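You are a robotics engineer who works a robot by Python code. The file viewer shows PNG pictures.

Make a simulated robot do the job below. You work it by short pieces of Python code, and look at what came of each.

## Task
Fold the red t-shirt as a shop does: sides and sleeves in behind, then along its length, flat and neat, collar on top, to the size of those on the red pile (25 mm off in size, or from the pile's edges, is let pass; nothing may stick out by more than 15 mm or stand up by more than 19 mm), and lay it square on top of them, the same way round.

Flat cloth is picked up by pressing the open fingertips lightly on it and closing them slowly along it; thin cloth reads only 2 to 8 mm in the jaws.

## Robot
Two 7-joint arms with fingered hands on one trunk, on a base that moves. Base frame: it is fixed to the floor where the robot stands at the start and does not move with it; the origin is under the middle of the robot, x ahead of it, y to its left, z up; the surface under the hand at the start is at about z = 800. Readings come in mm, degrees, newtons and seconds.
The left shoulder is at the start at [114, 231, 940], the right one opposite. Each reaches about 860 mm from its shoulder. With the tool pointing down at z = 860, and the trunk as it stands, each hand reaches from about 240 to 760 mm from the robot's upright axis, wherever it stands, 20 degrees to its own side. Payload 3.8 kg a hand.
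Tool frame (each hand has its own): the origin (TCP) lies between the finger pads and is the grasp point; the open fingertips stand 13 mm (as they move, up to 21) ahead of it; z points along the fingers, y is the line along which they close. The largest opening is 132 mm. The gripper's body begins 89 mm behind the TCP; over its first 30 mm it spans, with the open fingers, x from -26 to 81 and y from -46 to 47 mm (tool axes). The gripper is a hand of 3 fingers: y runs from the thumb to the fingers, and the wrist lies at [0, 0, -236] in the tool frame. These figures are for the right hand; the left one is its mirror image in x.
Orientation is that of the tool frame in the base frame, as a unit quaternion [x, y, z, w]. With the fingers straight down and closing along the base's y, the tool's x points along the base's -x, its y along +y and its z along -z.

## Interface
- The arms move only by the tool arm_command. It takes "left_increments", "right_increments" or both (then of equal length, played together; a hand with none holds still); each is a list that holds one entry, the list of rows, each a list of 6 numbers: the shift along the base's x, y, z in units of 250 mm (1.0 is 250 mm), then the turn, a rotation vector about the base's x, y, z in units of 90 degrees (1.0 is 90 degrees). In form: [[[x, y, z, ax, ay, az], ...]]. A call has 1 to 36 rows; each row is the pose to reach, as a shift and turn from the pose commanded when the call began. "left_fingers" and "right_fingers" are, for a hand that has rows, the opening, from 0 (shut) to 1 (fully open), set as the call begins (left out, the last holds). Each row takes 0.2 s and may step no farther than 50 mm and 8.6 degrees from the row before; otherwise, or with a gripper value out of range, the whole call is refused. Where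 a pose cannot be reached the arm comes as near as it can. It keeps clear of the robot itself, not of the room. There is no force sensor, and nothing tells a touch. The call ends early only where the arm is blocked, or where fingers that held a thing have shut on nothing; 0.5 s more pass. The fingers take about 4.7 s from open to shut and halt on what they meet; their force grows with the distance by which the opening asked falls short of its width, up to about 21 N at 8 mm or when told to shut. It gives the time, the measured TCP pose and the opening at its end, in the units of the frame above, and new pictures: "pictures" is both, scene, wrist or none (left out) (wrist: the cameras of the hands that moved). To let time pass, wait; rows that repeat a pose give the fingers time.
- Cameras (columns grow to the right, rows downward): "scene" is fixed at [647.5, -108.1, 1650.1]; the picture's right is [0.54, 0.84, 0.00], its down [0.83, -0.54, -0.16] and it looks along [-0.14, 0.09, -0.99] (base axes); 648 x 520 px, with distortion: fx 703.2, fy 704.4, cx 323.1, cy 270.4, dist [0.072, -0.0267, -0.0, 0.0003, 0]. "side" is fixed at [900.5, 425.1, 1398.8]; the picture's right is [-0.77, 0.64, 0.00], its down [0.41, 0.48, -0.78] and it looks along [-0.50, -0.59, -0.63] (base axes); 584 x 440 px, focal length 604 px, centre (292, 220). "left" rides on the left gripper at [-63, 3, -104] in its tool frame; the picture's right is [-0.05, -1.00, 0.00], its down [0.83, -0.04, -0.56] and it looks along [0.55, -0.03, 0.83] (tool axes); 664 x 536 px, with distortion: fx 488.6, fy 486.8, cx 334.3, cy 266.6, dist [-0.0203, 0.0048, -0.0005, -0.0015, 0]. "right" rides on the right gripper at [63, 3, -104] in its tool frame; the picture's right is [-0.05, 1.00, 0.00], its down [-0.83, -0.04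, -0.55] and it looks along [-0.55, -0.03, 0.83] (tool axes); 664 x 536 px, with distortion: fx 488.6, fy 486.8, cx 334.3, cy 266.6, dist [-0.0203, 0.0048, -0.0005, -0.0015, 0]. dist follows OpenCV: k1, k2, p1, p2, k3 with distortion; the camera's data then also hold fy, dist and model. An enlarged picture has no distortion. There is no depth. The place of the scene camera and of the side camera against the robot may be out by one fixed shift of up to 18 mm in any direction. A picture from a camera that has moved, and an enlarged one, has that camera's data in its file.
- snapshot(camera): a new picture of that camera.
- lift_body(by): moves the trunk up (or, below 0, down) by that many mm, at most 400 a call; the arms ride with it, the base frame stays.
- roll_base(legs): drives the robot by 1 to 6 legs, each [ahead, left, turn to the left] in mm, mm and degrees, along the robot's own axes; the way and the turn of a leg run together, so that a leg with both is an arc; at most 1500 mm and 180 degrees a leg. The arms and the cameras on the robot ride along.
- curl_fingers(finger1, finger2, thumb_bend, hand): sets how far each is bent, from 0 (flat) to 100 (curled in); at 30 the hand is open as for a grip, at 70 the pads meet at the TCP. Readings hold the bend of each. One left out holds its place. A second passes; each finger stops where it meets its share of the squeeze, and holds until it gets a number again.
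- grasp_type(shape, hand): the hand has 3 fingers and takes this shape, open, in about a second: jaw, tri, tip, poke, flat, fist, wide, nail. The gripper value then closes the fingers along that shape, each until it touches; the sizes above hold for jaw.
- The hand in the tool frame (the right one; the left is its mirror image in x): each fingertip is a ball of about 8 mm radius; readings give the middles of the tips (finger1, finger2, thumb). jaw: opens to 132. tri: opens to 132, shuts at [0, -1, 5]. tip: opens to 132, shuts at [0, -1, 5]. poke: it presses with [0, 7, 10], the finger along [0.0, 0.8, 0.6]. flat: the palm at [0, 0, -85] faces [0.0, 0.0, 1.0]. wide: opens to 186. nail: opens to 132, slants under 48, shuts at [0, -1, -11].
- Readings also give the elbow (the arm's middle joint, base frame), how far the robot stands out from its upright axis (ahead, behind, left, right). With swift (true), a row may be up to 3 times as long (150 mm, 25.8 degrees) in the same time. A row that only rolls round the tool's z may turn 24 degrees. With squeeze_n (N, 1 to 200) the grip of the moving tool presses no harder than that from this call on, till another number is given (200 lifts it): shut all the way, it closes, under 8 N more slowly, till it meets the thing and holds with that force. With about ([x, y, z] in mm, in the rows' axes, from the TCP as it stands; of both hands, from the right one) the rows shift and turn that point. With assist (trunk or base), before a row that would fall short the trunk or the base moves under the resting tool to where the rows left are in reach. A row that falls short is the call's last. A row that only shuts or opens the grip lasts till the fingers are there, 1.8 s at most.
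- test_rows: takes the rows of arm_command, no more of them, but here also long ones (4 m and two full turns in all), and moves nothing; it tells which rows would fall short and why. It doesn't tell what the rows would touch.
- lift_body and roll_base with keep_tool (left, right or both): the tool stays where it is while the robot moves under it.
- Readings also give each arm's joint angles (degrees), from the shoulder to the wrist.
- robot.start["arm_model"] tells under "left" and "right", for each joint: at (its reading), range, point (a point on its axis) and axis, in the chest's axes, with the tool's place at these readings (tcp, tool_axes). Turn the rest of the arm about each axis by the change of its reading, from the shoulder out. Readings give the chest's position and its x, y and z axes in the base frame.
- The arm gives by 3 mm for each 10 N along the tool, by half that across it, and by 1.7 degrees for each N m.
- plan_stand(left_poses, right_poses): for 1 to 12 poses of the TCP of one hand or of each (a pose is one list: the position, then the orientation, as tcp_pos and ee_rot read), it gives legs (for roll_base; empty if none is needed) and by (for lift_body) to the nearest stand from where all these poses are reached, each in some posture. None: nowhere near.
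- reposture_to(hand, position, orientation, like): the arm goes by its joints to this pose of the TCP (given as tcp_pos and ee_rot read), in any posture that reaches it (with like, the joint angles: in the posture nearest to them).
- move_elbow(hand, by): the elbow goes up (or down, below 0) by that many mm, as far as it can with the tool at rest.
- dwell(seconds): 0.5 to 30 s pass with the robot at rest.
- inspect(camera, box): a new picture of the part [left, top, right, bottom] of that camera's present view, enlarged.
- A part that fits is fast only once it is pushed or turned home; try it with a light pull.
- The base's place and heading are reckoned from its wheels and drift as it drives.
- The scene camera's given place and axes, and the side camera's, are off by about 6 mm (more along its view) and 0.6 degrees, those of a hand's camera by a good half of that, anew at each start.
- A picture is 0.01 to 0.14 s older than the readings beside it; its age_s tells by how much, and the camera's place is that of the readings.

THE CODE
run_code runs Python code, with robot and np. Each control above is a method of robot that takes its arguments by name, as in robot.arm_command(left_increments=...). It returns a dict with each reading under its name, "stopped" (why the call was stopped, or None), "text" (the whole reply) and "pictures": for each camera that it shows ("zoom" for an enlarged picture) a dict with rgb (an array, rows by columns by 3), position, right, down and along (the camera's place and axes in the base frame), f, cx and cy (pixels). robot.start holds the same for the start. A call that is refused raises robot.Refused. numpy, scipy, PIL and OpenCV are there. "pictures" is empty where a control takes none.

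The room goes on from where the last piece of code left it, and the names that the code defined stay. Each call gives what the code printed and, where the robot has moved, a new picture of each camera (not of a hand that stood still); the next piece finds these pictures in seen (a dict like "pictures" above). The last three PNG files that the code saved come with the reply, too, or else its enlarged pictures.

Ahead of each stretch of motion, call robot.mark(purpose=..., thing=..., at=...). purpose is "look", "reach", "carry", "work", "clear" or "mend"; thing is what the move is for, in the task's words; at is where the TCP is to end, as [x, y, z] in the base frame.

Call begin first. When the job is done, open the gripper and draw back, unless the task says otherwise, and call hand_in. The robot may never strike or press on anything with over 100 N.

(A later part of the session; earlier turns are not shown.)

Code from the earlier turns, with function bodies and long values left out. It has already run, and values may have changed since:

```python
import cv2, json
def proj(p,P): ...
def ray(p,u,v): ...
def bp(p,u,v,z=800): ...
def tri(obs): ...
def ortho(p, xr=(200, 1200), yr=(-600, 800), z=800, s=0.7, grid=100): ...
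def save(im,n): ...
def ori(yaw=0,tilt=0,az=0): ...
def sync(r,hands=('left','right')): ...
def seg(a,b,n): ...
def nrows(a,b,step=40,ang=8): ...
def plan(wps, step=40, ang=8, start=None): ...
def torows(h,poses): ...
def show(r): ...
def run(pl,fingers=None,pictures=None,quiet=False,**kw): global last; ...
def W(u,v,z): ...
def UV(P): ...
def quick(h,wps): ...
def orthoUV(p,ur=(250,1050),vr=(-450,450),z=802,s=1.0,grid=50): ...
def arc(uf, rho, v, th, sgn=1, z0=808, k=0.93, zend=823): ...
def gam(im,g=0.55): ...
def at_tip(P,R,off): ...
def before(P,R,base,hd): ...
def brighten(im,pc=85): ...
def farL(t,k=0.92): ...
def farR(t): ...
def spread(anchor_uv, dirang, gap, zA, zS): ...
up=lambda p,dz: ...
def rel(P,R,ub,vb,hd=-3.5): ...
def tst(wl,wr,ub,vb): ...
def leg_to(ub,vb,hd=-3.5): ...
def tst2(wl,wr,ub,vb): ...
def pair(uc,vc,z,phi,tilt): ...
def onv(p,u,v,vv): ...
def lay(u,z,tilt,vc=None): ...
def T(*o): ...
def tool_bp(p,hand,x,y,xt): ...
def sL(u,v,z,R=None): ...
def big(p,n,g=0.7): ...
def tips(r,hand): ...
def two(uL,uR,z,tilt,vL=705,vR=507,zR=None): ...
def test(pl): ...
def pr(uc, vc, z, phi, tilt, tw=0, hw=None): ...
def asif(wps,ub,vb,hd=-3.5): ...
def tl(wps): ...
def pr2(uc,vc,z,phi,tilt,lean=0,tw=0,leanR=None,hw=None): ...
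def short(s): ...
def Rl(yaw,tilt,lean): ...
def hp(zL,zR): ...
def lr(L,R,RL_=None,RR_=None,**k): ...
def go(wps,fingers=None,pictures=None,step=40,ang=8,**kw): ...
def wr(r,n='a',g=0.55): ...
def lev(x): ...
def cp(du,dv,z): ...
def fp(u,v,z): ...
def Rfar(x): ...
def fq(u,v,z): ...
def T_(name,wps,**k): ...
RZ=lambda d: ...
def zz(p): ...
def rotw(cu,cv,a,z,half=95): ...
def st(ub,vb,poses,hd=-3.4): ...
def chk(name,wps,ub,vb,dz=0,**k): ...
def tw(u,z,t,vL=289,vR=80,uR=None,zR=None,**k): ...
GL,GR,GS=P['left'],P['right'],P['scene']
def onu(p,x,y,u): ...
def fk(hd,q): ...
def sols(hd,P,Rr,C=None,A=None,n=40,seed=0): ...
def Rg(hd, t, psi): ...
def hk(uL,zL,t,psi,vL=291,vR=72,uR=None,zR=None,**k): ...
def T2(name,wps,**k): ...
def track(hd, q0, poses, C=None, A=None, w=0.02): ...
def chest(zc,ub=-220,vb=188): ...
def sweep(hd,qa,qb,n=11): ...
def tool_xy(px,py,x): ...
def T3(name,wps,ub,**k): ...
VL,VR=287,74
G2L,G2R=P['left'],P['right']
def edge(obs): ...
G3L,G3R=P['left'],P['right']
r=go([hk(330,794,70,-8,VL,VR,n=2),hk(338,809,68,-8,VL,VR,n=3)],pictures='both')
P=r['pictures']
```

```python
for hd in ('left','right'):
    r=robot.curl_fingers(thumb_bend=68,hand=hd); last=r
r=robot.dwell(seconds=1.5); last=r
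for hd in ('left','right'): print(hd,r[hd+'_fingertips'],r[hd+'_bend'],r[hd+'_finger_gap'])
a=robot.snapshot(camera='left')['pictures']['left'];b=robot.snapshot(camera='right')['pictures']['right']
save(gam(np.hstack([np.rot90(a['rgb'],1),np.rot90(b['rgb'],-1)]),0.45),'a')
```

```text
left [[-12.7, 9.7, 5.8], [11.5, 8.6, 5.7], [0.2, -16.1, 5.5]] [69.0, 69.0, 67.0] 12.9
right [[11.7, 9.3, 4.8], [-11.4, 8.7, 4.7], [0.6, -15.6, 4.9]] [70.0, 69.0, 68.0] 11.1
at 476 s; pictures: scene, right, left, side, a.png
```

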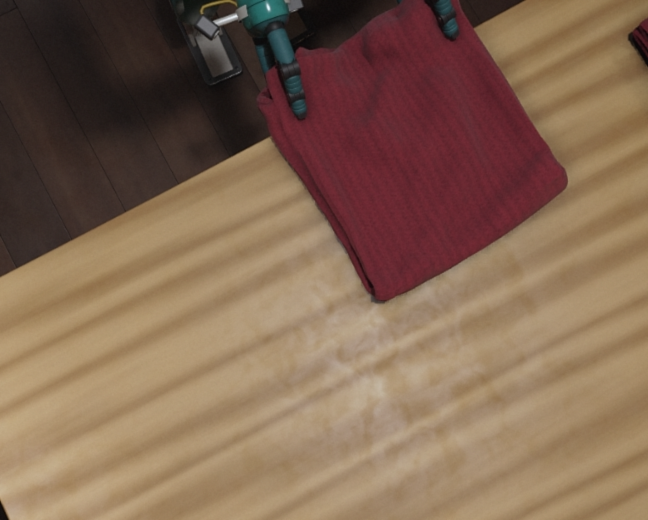

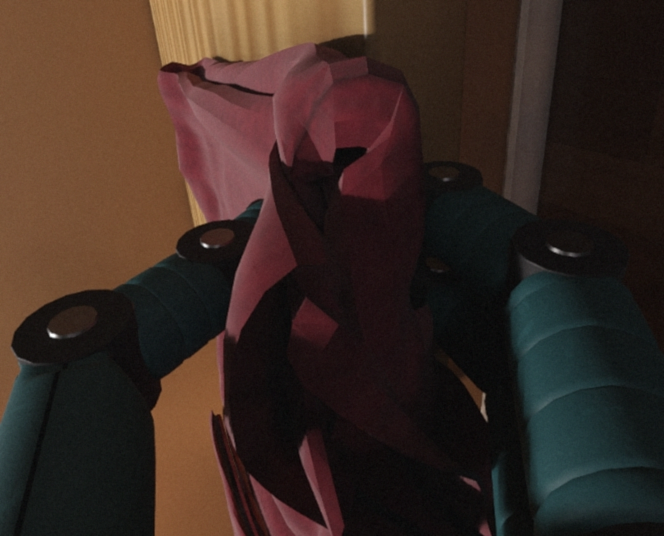

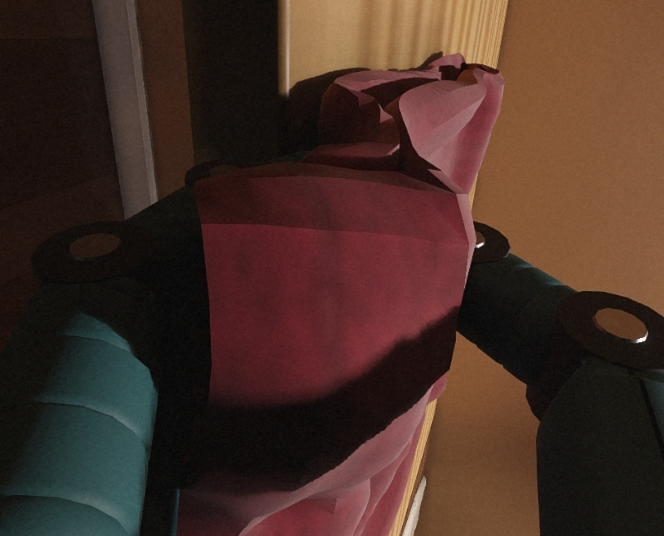

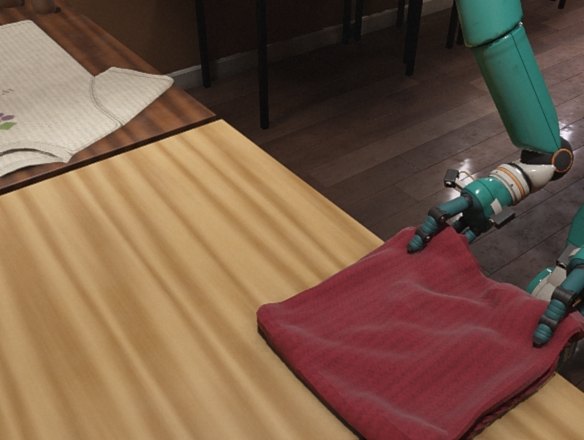

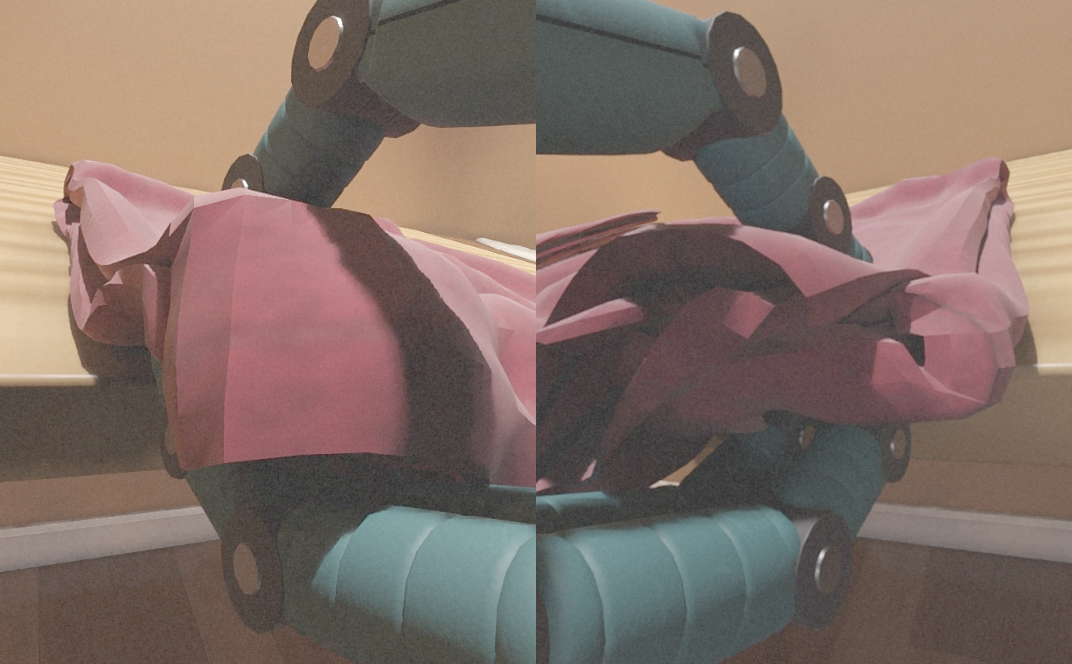

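```python
r=go([hk(338,809,68,-8,VL,VR,n=4)],fingers={'left':0,'right':0})
for hd in ('left','right'): print(hd,r[hd+'_fingertips'],r[hd+'_bend'],r[hd+'_finger_gap'])
def hg(u,z,t,psi=0,vL=287,vR=74,uR=None,zR=None,**k):
    o=np.array([0,0,5.])
    return dict({'left':at_tip(W(u,vL,z),Rg('left',t,psi),o),'right':at_tip(W(u if uR is None else uR,vR,z if zR is None else zR),Rg('right',t,psi),o)},**k)
robot.mark(purpose='carry',thing='red t-shirt',at=[float(x) for x in W(740,715,865)])
r=go([hg(341,845,62,-6,n=3),hg(358,900,50,-2,n=4)],pictures='both')
for hd in ('left','right'): print(hd,r[hd+'_fingertips'],r[hd+'_bend'],r[hd+'_finger_gap'])
P=r['pictures']
save(gam(np.hstack([np.rot90(P['left']['rgb'],1),np.rot90(P['right']['rgb'],-1)]),0.45),'a')
```

```text
t 481.6 stopped None
left [352.4, 265.0, 819.1] cmd [352.3 265.1 819. ] dR 0.3 gap 0.0 q [114.2, 23.7, -133.3, 110.3, -158.2, 90.1, 151.0] elb [191.9, 391.0, 1161.2]
right [339.6, 53.9, 818.9] cmd [339.5  54.2 819.1] dR 0.2 gap 0.0 q [113.7, 25.8, -133.7, 111.4, -160.4, 89.8, 150.5] elb [164.0, -51.1, 1161.1]
base [-208.1, 201.4, -3.9] chest [-189.4, 200.0, 1136.6]
left [[-12.0, 6.5, 5.7], [12.8, 6.1, 4.9], [0.1, -14.6, 6.0]] [70.0, 71.0, 69.0] 0.0
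right [[12.5, 4.7, 5.6], [-12.5, 5.1, 6.0], [0.3, -14.3, 5.4]] [71.0, 71.0, 69.0] 0.0
t 483.5 stopped None
left [371.0, 264.1, 903.4] cmd [371.  264.7 903.2] dR 0.3 gap 0.0 q [130.1, 43.2, -126.1, 117.7, -142.2, 62.0, 129.0] elb [169.1, 471.0, 1273.1]
right [357.7, 52.1, 902.9] cmd [358.   52.4 903.2] dR 0.4 gap 0.0 q [130.1, 45.0, -127.0, 118.4, -143.5, 61.1, 128.5] elb [127.1, -125.9, 1274.0]
base [-208.1, 201.4, -3.9] chest [-189.2, 200.0, 1135.8]
left [[-12.0, 6.5, 5.7], [12.8, 6.1, 4.9], [-0.3, -14.4, 6.4]] [70.0, 71.0, 69.0] 0.0
right [[12.5, 4.7, 5.6], [-12.5, 5.1, 6.0], [0.9, -14.6, 4.9]] [71.0, 71.0, 69.0] 0.0
at 484 s; pictures: scene, right, left, side, a.png
```

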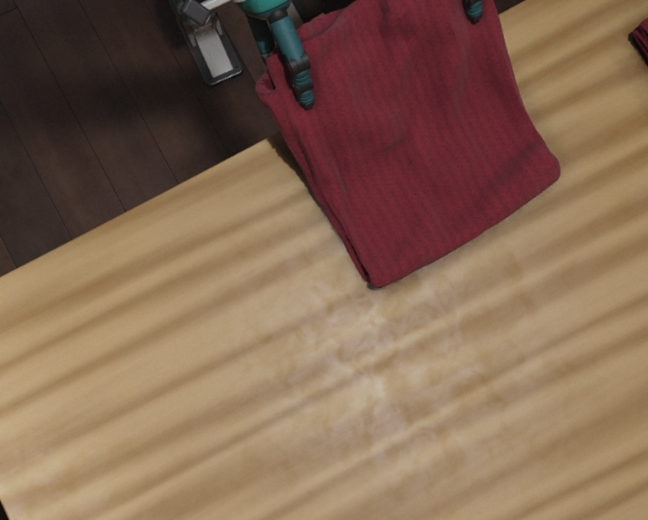

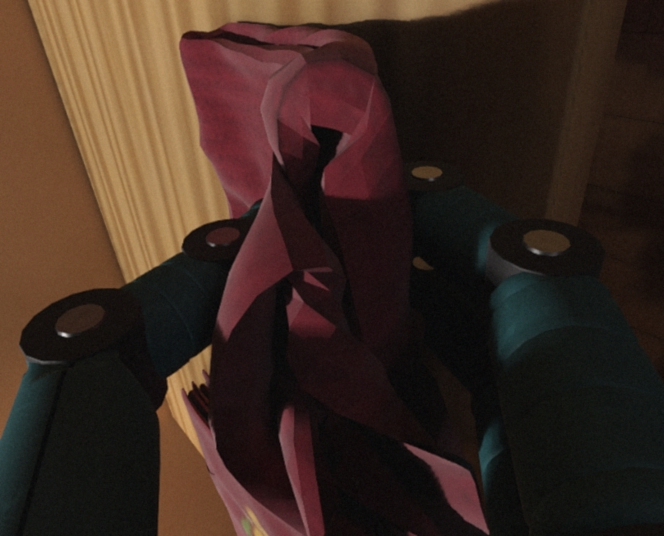

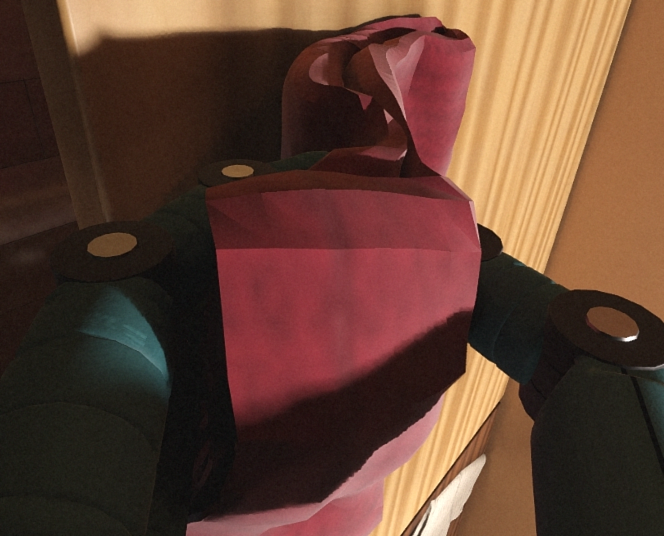

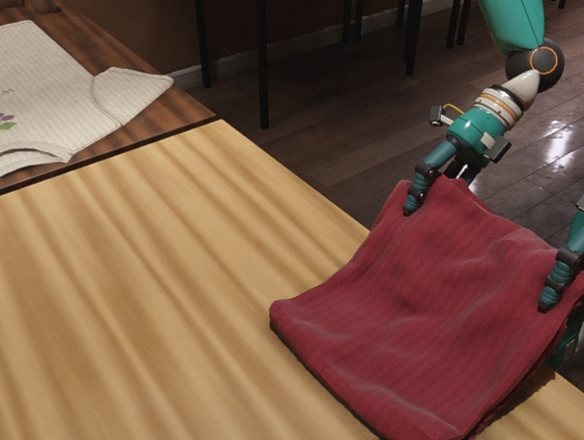

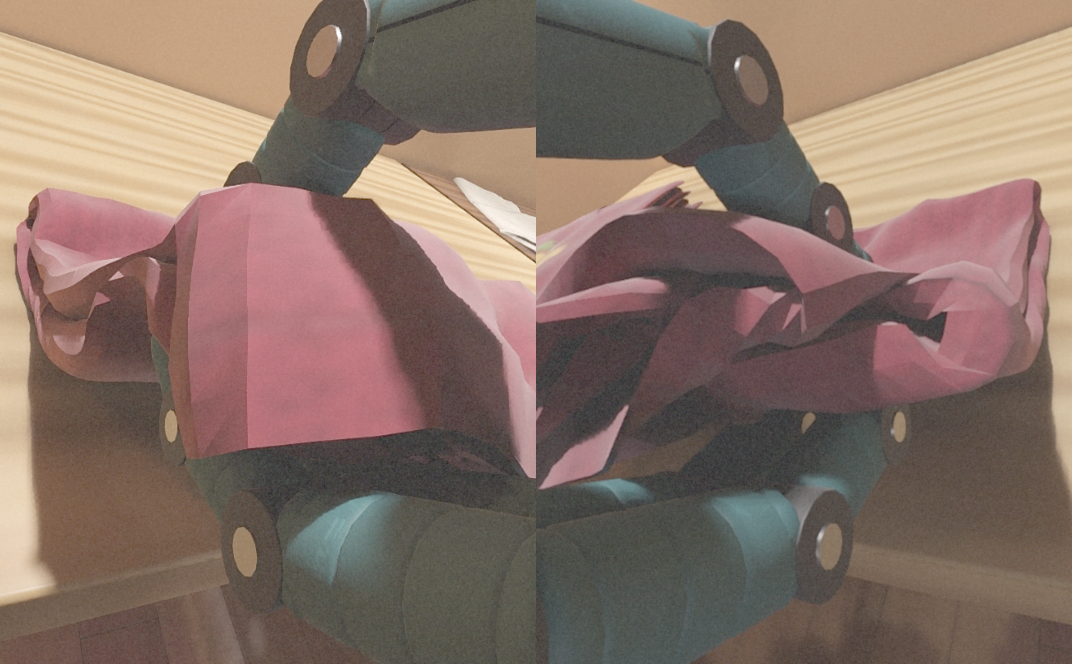

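```python
T2('lift',[hg(430,1000,32),hg(450,1075,22),hg(450,1150,20)],step=25)
def T4(name,wps,ub,vb,**k):
    w=asif(wps,ub,vb); T2(name,w,**k)
for ub in (100,150,190):
  for t0,t1 in ((15,-15),(25,-25),(25,-32)):
    T4('ub%d %d %d'%(ub,t0,t1),[hg(520,1150,t0,0,716,503),hg(475,1120,t0,0,716,503),hg(560,1070,t0-12,0,716,503),hg(660,970,t1+12,0,716,503),hg(735,865,t1,0,716,503),hg(815,858,t1+12,0,700,520)],ub,610,step=45)
```

```text
lift 13 | every row is in reach
ub100 15 -15 21 | left hand would fall short: row 19, 20, 21 (row 19: the arm is stretched; short by 26.0 mm and 2.0 degrees; no clear posture reach || right hand would fall short: row 19, 20, 21 (row 19: the arm is stretched; short by 25.0 mm and 2.0 degrees; no clear posture reac
ub100 25 -25 21 | left hand would fall short: row 18, 19, 20, 21 (row 18: the arm is stretched; short by 25.0 mm and 2.0 degrees; no clear posture r || right hand would fall short: row 18, 19, 20, 21 (row 18: the arm is stretched; short by 23.0 mm and 2.0 degrees; no clear posture 
ub100 25 -32 22 | left hand would fall short: row 18, 19, 20, 21, 22 (row 18: the arm is stretched; short by 11.0 mm and 1.0 degrees; no clear postu || right hand would fall short: row 18, 19, 20, 21, 22 (row 18: the arm is stretched; short by 9.0 mm and 1.0 degrees; no clear postu
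ub150 15 -15 22 | left hand would fall short: row 22 (row 22: the arm is stretched; short by 24.0 mm and 3.0 degrees; the last pose is in reach with || right hand would fall short: row 22 (row 22: the arm is stretched; short by 20.0 mm and 3.0 degrees; the last pose is in reach wit
ub150 25 -25 22 | left hand would fall short: row 20, 21, 22 (row 20: the arm is stretched; short by 17.0 mm and 2.0 degrees; no clear posture reach || right hand would fall short: row 20, 21, 22 (row 20: the arm is stretched; short by 16.0 mm and 1.0 degrees; no clear posture reac
ub150 25 -32 23 | left hand would fall short: row 21, 22, 23 (row 21: the arm is stretched; short by 45.0 mm and 4.0 degrees; no clear posture reach || right hand would fall short: row 21, 22, 23 (row 21: the arm is stretched; short by 44.0 mm and 4.0 degrees; no clear posture reac
ub190 15 -15 22 | every row is in reach
ub190 25 -25 22 | left hand would fall short: row 22 (row 22: the arm is stretched; short by 26.0 mm and 4.0 degrees; the last pose is in reach with || right hand would fall short: row 22 (row 22: the arm is stretched; short by 25.0 mm and 4.0 degrees; the last pose is in reach wit
ub190 25 -32 23 | left hand would fall short: row 21, 22, 23 (row 21: the arm is stretched; short by 5.0 mm and 0.0 degrees; no clear posture reache || right hand would fall short: row 21, 22, 23 (row 21: the arm is stretched; short by 3.0 mm and 0.0 degrees; no clear posture reach
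at 484 s; pictures: scene, side
```

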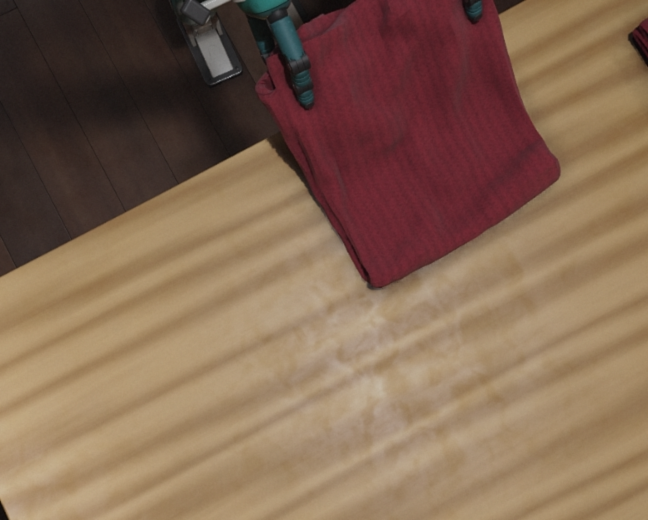

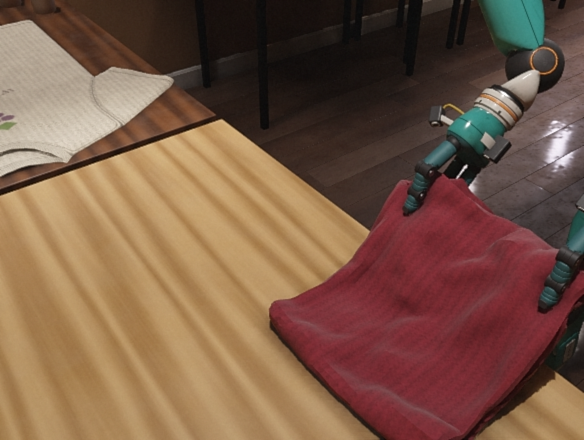

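```python
r=go([hg(430,1000,32,0,288,73),hg(462,1075,20,0,289,72),hg(460,1150,15,0,289,72)],step=20,pictures='both')
for hd in ('left','right'): print(hd,r[hd+'_fingertips'])
P=r['pictures']
save(gam(np.hstack([np.rot90(P['left']['rgb'],1),np.rot90(P['right']['rgb'],-1)]),0.45),'a')
ps=robot.snapshot(camera='side')['pictures']['side']; big(ps,'b',0.6)
```

```text
t 488.0 stopped None
left [475.9, 259.9, 1154.5] cmd [ 475.5  260.5 1154.8] dR 0.2 gap 0.0 q [136.4, 31.0, -103.9, 30.8, -61.4, 89.8, 26.7] elb [156.8, 390.1, 1298.9]
right [462.6, 43.3, 1154.3] cmd [ 462.2   43.9 1154.8] dR 0.3 gap 0.0 q [136.7, 32.6, -105.1, 32.5, -60.4, 88.9, 25.6] elb [127.9, -42.2, 1302.1]
base [-208.1, 201.4, -3.9] chest [-187.8, 199.5, 1134.0]
left [[-12.0, 8.2, 6.6], [12.1, 6.9, 6.4], [0.2, -12.9, 4.9]]
right [[13.0, 5.9, 6.4], [-12.5, 5.1, 6.0], [0.3, -13.2, 5.8]]
at 489 s; pictures: scene, right, left, side, a.png, b.png
```

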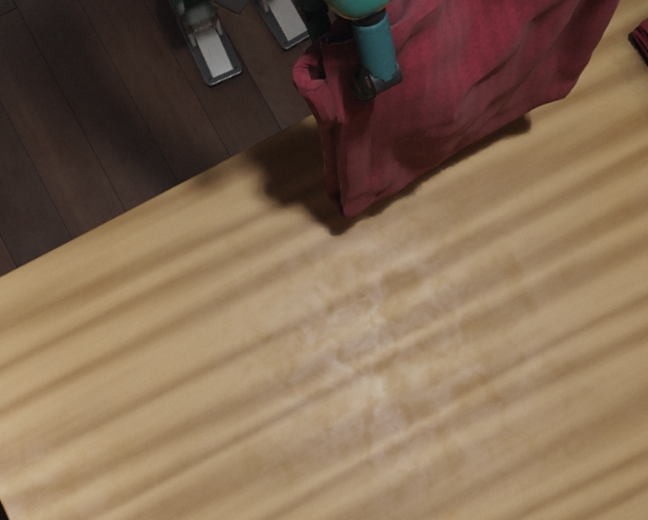

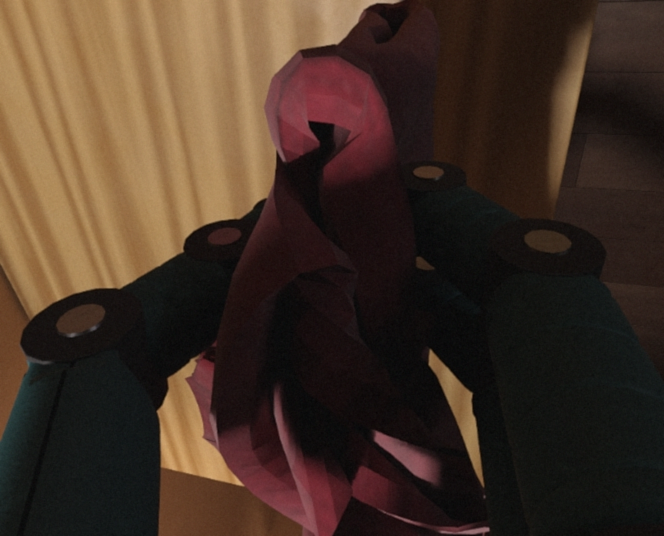

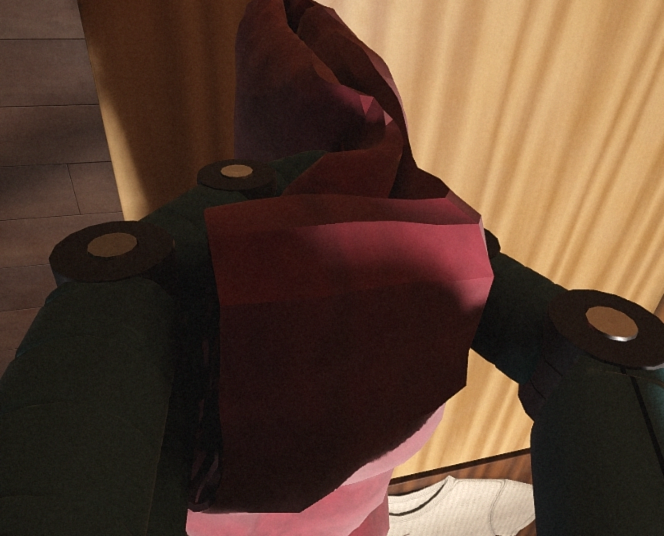

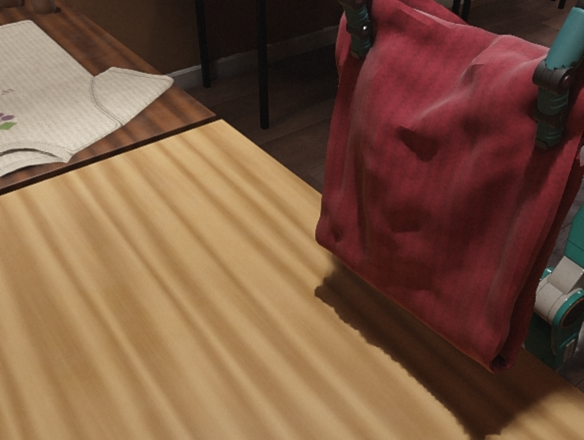

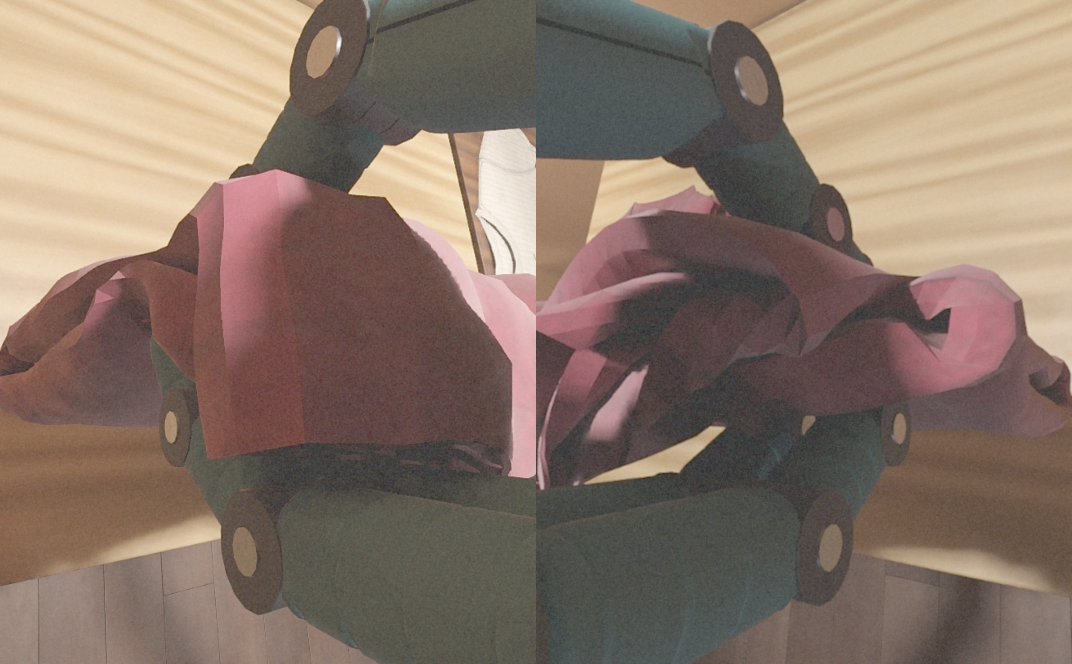

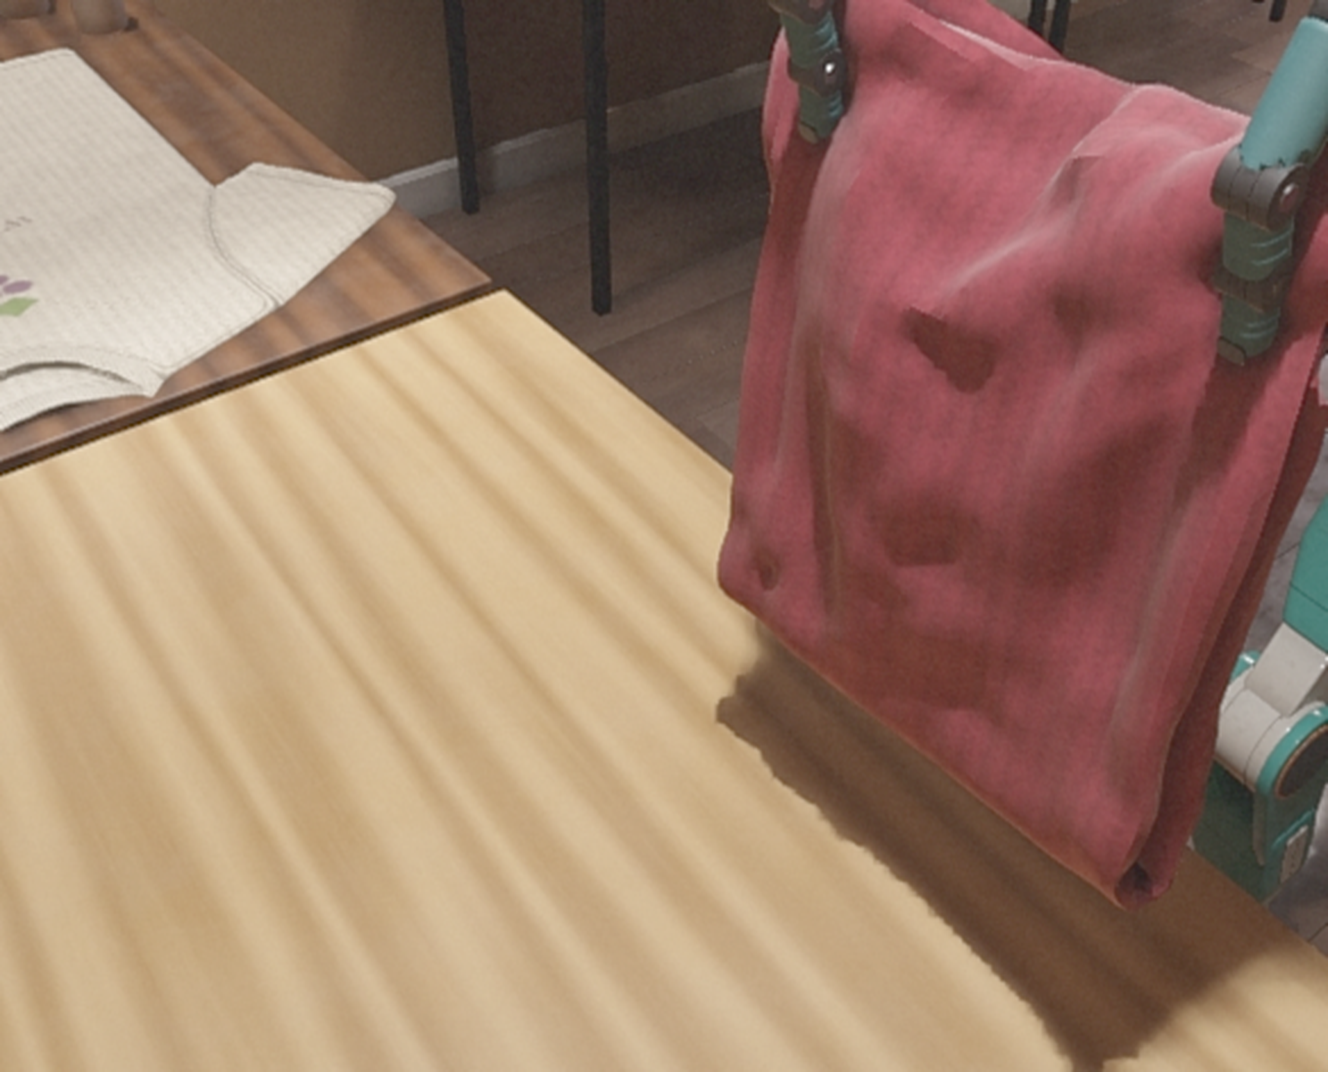

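```python
psc=P['scene']
for k,(a,b) in {'crease R':((319,243),(345,217)),'crease L':((497,372),(566,97))}.items():
    X,e=tri([(ps,*a),(psc,*b)]); print(k,UV(X),np.round(e,1))
# calibration of the side camera on the thumb tips
for hd,px in (('right',(360,52)),('left',(548,146))): print(hd,tips(last,hd)[2],np.round(proj(ps,W(*tips(last,hd)[2])[None])[0]),px)
r=robot.roll_base(legs=[leg_to(110,190)],keep_tool='both'); last=r; sync(r); show(r)
print(UV(r['left_tcp_pos']),UV(r['right_tcp_pos']),r['left_fingertips'],r['right_fingertips'])
```

```text
crease R [505.9  42.2 898.4] [1.4 1.4]
crease L [510.9 310.9 928. ] [2.1 2.1]
right [ 473.3   71.2 1152.1] [372.  51.] (360, 52)
left [ 472.9  288.3 1153.1] [566. 145.] (548, 146)
t 496.3 stopped None
left [475.2, 255.0, 1154.8] cmd [ 475.2  255.  1154.8] dR 0.0 gap 0.0 q [164.0, 67.3, -102.1, 123.4, -54.3, 78.6, 80.5] elb [353.9, 550.8, 1405.0]
right [460.3, 38.9, 1155.3] cmd [ 460.3   38.9 1155.3] dR 0.0 gap 0.0 q [165.1, 71.3, -103.9, 125.3, -54.7, 79.3, 78.4] elb [291.2, -236.1, 1397.9]
base [121.1, 180.4, -3.7] chest [139.0, 179.5, 1137.2]
[ 458.7  283.5 1154.8] [ 457.1   66.9 1155.3] [[-12.0, 8.2, 6.6], [12.1, 6.9, 6.4], [0.2, -12.9, 4.9]] [[13.0, 5.9, 6.4], [-12.5, 5.1, 6.0], [0.3, -13.2, 5.8]]
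at 496 s; pictures: scene, right, left, side
```

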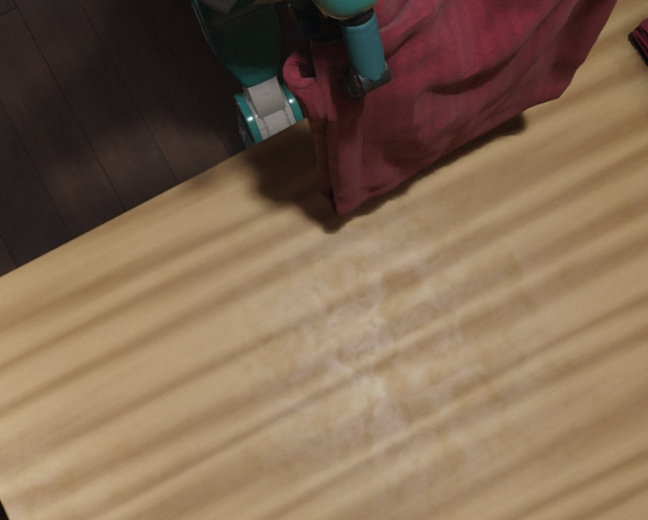

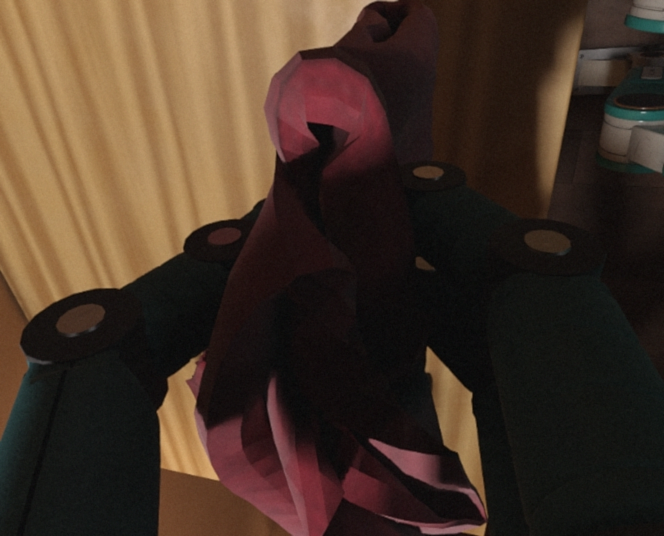

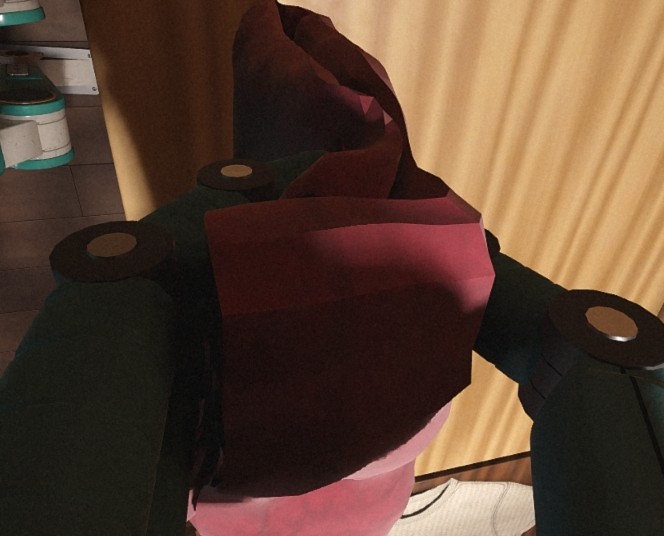

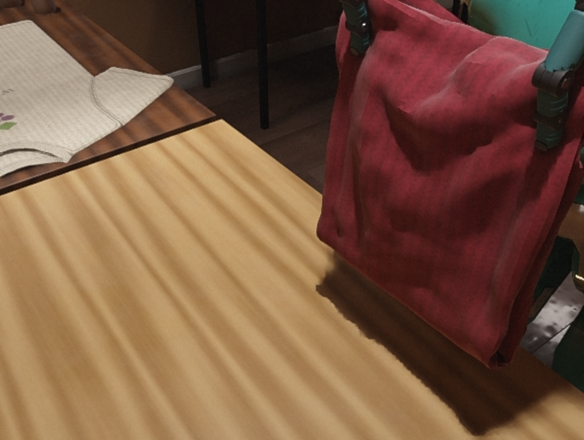

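```python
ps=robot.snapshot(camera='side')['pictures']['side']; psc=robot.snapshot(camera='scene')['pictures']['scene']
pl_=robot.snapshot(camera='left')['pictures']['left']; pr_=robot.snapshot(camera='right')['pictures']['right']
ims=[]
for p in (ps,psc):
    im=cv2.resize(gam(p['rgb'],0.6),None,fx=2,fy=2,interpolation=cv2.INTER_CUBIC)
    for hd in('left','right'):
        x,y=proj(p,W(*tips(last,hd)[2])[None])[0]; cv2.circle(im,(int(2*x),int(2*y)),4,(255,255,0),1)
    ims.append(im)
save(ims[0][:800,560:],'a'); save(ims[1][:560,500:],'b')
ps2=dict(ps); ps2['position']=np.array(ps['position'])+13*np.array(ps['right'])
for k,(a,b) in {'crease R':((322,240),(341,214)),'crease L':((497,368),(560,97))}.items():
    X,e=tri([(ps2,*a),(psc,*b)]); print(k,UV(X),np.round(e,1),[onu(ps2,*a,u) for u in (460,475)])
print(UV(bp(pr_,395,8,900)),UV(bp(pl_,272,0,915)))
```

```text
crease R [494.   43.7 895.8] [5.5 5.5] [array([460. ,  11.6, 857.7]), array([475. ,  29.3, 877.9])]
crease L [501.4 312.  924.6] [8.9 8.9] [array([460. , 300.5, 884. ]), array([475. , 307.4, 903.1])]
[482.   39.8 900. ] [481.5 314.8 915. ]
at 497 s; pictures: a.png, b.png
```

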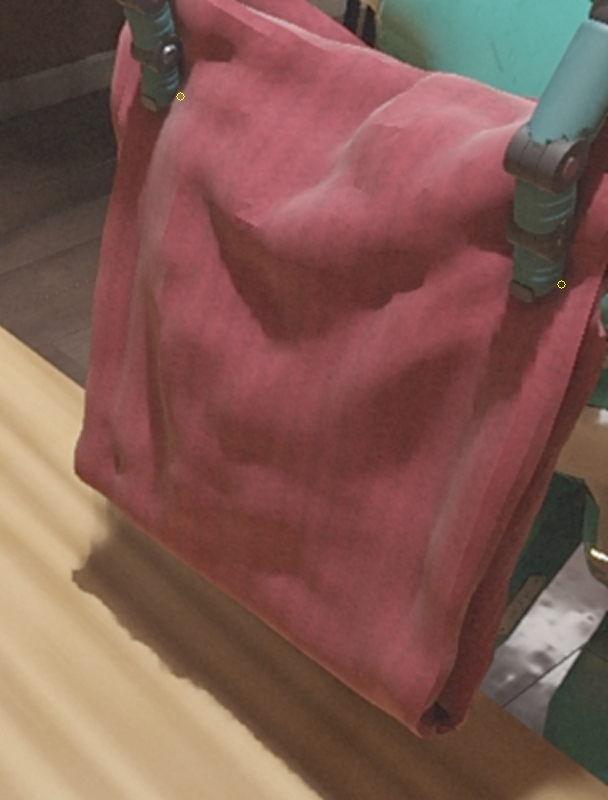

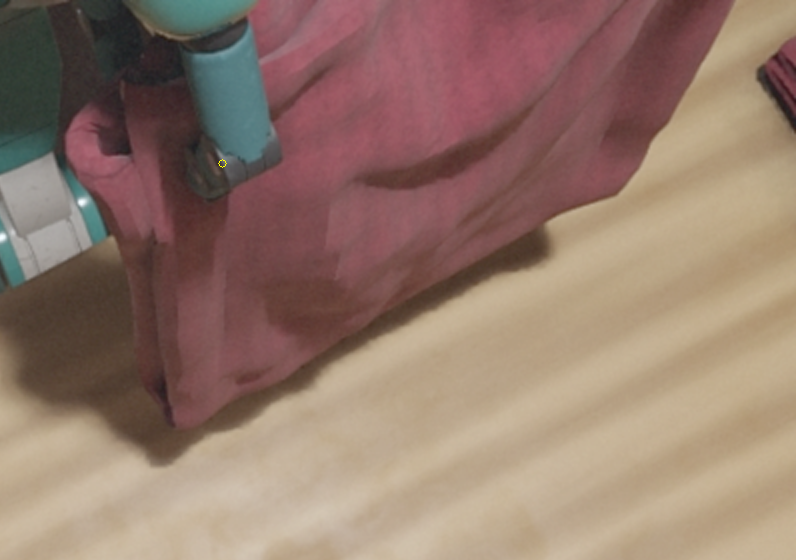

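```python
r=robot.roll_base(legs=[leg_to(186,618)]); last=r; sync(r); show(r)
print(UV(r['left_tcp_pos']),UV(r['right_tcp_pos']),r['left_fingertips'],r['right_fingertips'])
a,b=UV(r['left_tcp_pos']),UV(r['right_tcp_pos'])
r=go([hg(500,1143,10,-8,a[1],b[1],n=4)],pictures='both')
P=r['pictures']; HL,HR=P['left'],P['right']
save(gam(np.hstack([np.rot90(P['left']['rgb'],1),np.rot90(P['right']['rgb'],-1)]),0.5),'a')
save(np.hstack([gam(orthoUV(p,ur=(380,880),vr=(420,800),z=838,s=1.7,grid=20),0.55) for p in (HL,HR)]),'b')
```

```text
t 501.1 stopped None
left [577.8, 682.7, 1154.6] cmd [ 577.8  682.7 1154.6] dR 0.0 gap 0.0 q [164.0, 67.3, -102.1, 123.4, -54.3, 78.6, 80.5] elb [456.9, 980.0, 1405.1]
right [562.5, 466.4, 1155.1] cmd [ 562.5  466.4 1155.1] dR 0.0 gap 0.0 q [165.1, 71.3, -103.9, 125.3, -54.7, 79.3, 78.4] elb [392.0, 193.1, 1397.8]
base [220.6, 613.9, -4.0] chest [241.2, 607.9, 1136.8]
[ 535.   716.7 1154.6] [ 533.   499.9 1155.1] [[-12.0, 8.2, 6.6], [12.1, 6.9, 6.4], [0.2, -12.9, 4.9]] [[13.0, 5.9, 6.4], [-12.5, 5.1, 6.0], [0.3, -13.2, 5.8]]
t 502.7 stopped None
left [541.9, 684.9, 1147.9] cmd [ 541.9  684.2 1147.9] dR 0.2 gap 0.0 q [159.6, 61.7, -94.2, 123.1, -50.5, 87.9, 87.6] elb [478.0, 951.0, 1406.1]
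right [529.0, 470.5, 1147.9] cmd [ 528.8  469.2 1147.9] dR 0.2 gap 0.0 q [160.5, 65.9, -96.0, 125.4, -51.2, 88.1, 84.9] elb [417.1, 216.8, 1401.0]
base [220.6, 614.2, -4.0] chest [241.2, 608.7, 1137.5]
at 503 s; pictures: scene, right, left, side, a.png, b.png
```

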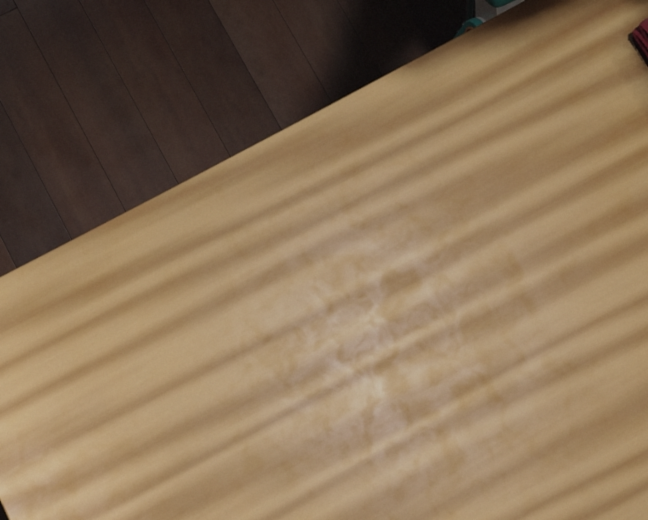

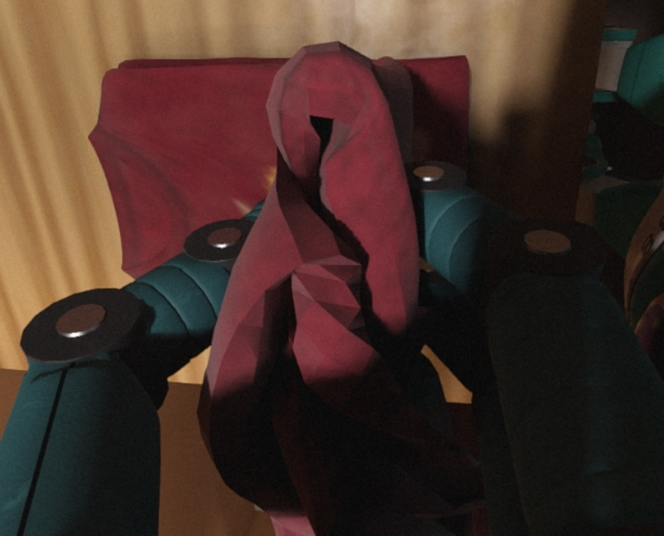

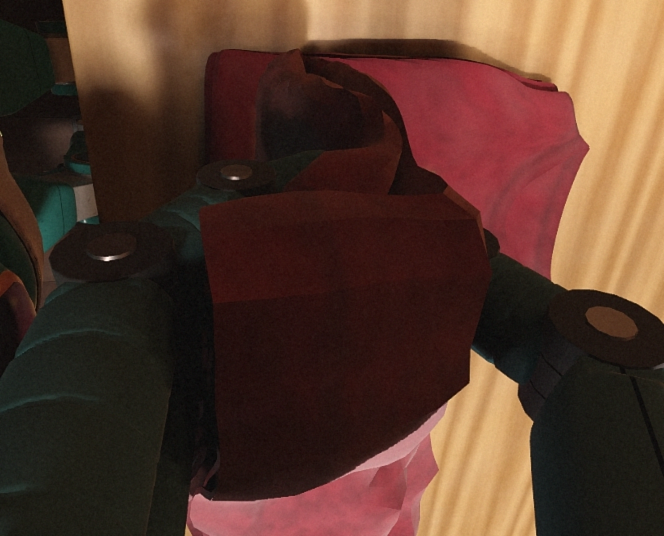

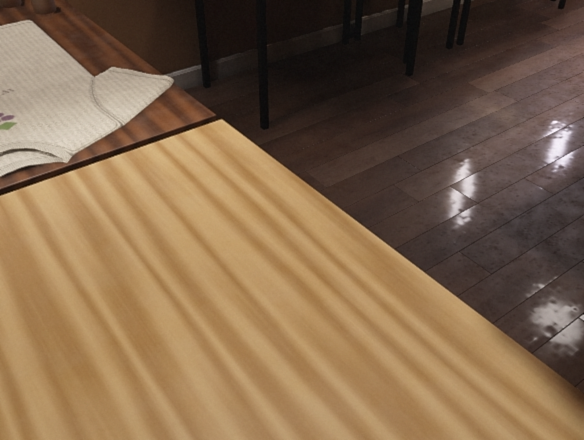

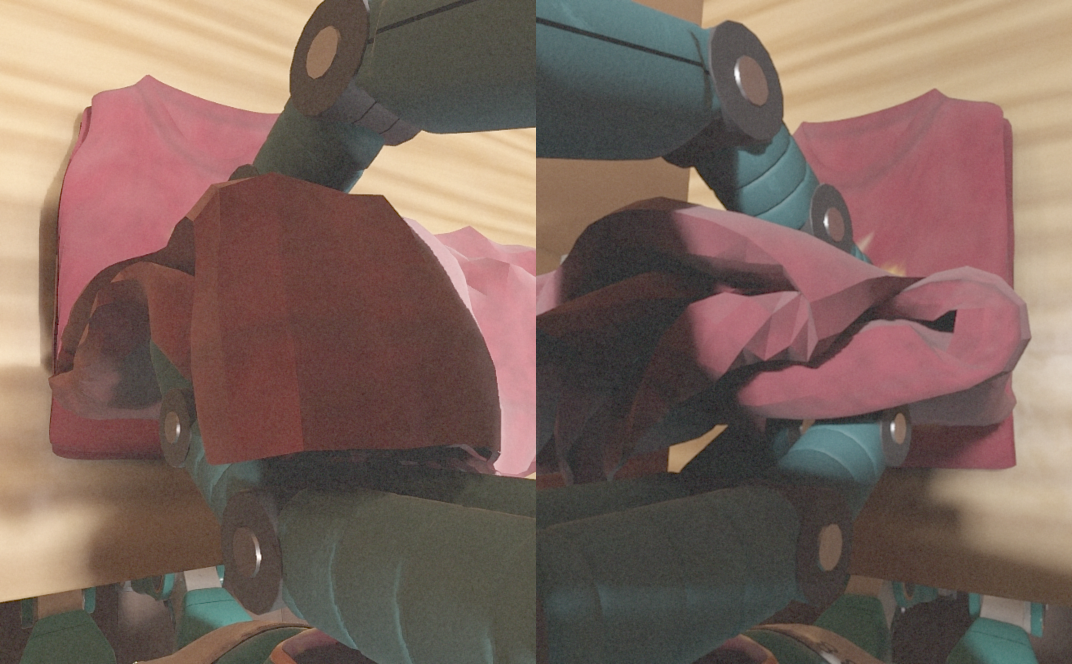

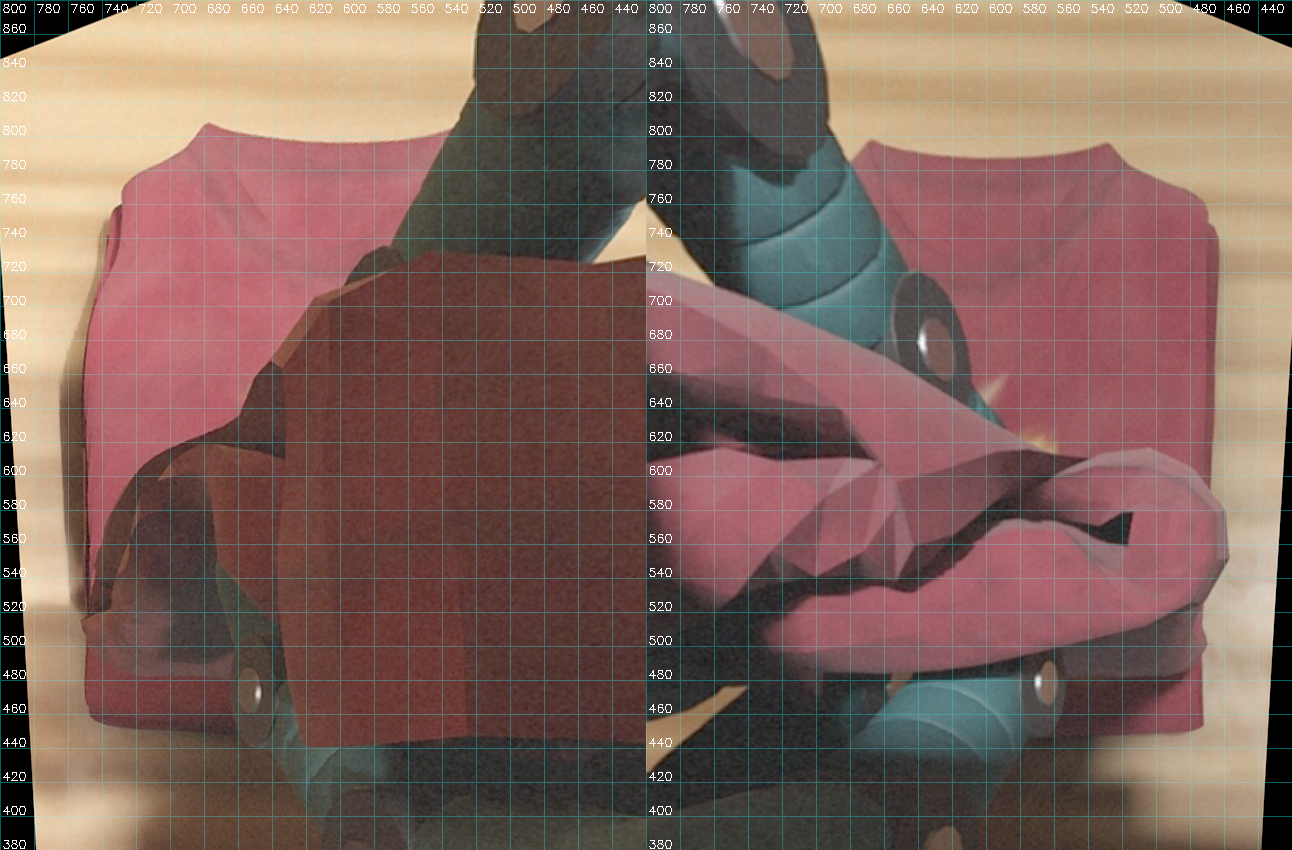

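```python
def look(r,z=845,s=1.7):
    P=r['pictures']
    save(gam(np.hstack([np.rot90(P['left']['rgb'],1),np.rot90(P['right']['rgb'],-1)]),0.5),'a')
    save(np.hstack([gam(orthoUV(P[k],ur=(380,880),vr=(420,800),z=z,s=s,grid=20),0.5) for k in ('left','right')]),'b')
r=go([hg(468,1125,10,-8,720,503,uR=464,zR=1130,n=3),hg(466,1100,10,-8,722,505,uR=461,zR=1108,n=3)],pictures='both'); look(r)
```

```text
t 505.2 stopped None
left [509.0, 692.4, 1105.2] cmd [ 508.3  691.6 1104.9] dR 0.1 gap 0.0 q [149.6, 61.8, -83.1, 133.7, -54.1, 87.6, 100.5] elb [509.0, 955.0, 1377.1]
right [490.1, 477.3, 1112.6] cmd [ 490.2  476.7 1112.9] dR 0.3 gap 0.0 q [151.9, 64.7, -84.2, 134.7, -52.3, 87.9, 97.8] elb [443.9, 217.0, 1381.0]
base [220.7, 614.1, -4.0] chest [241.8, 608.7, 1137.1]
at 505 s; pictures: scene, right, left, side, a.png, b.png
```

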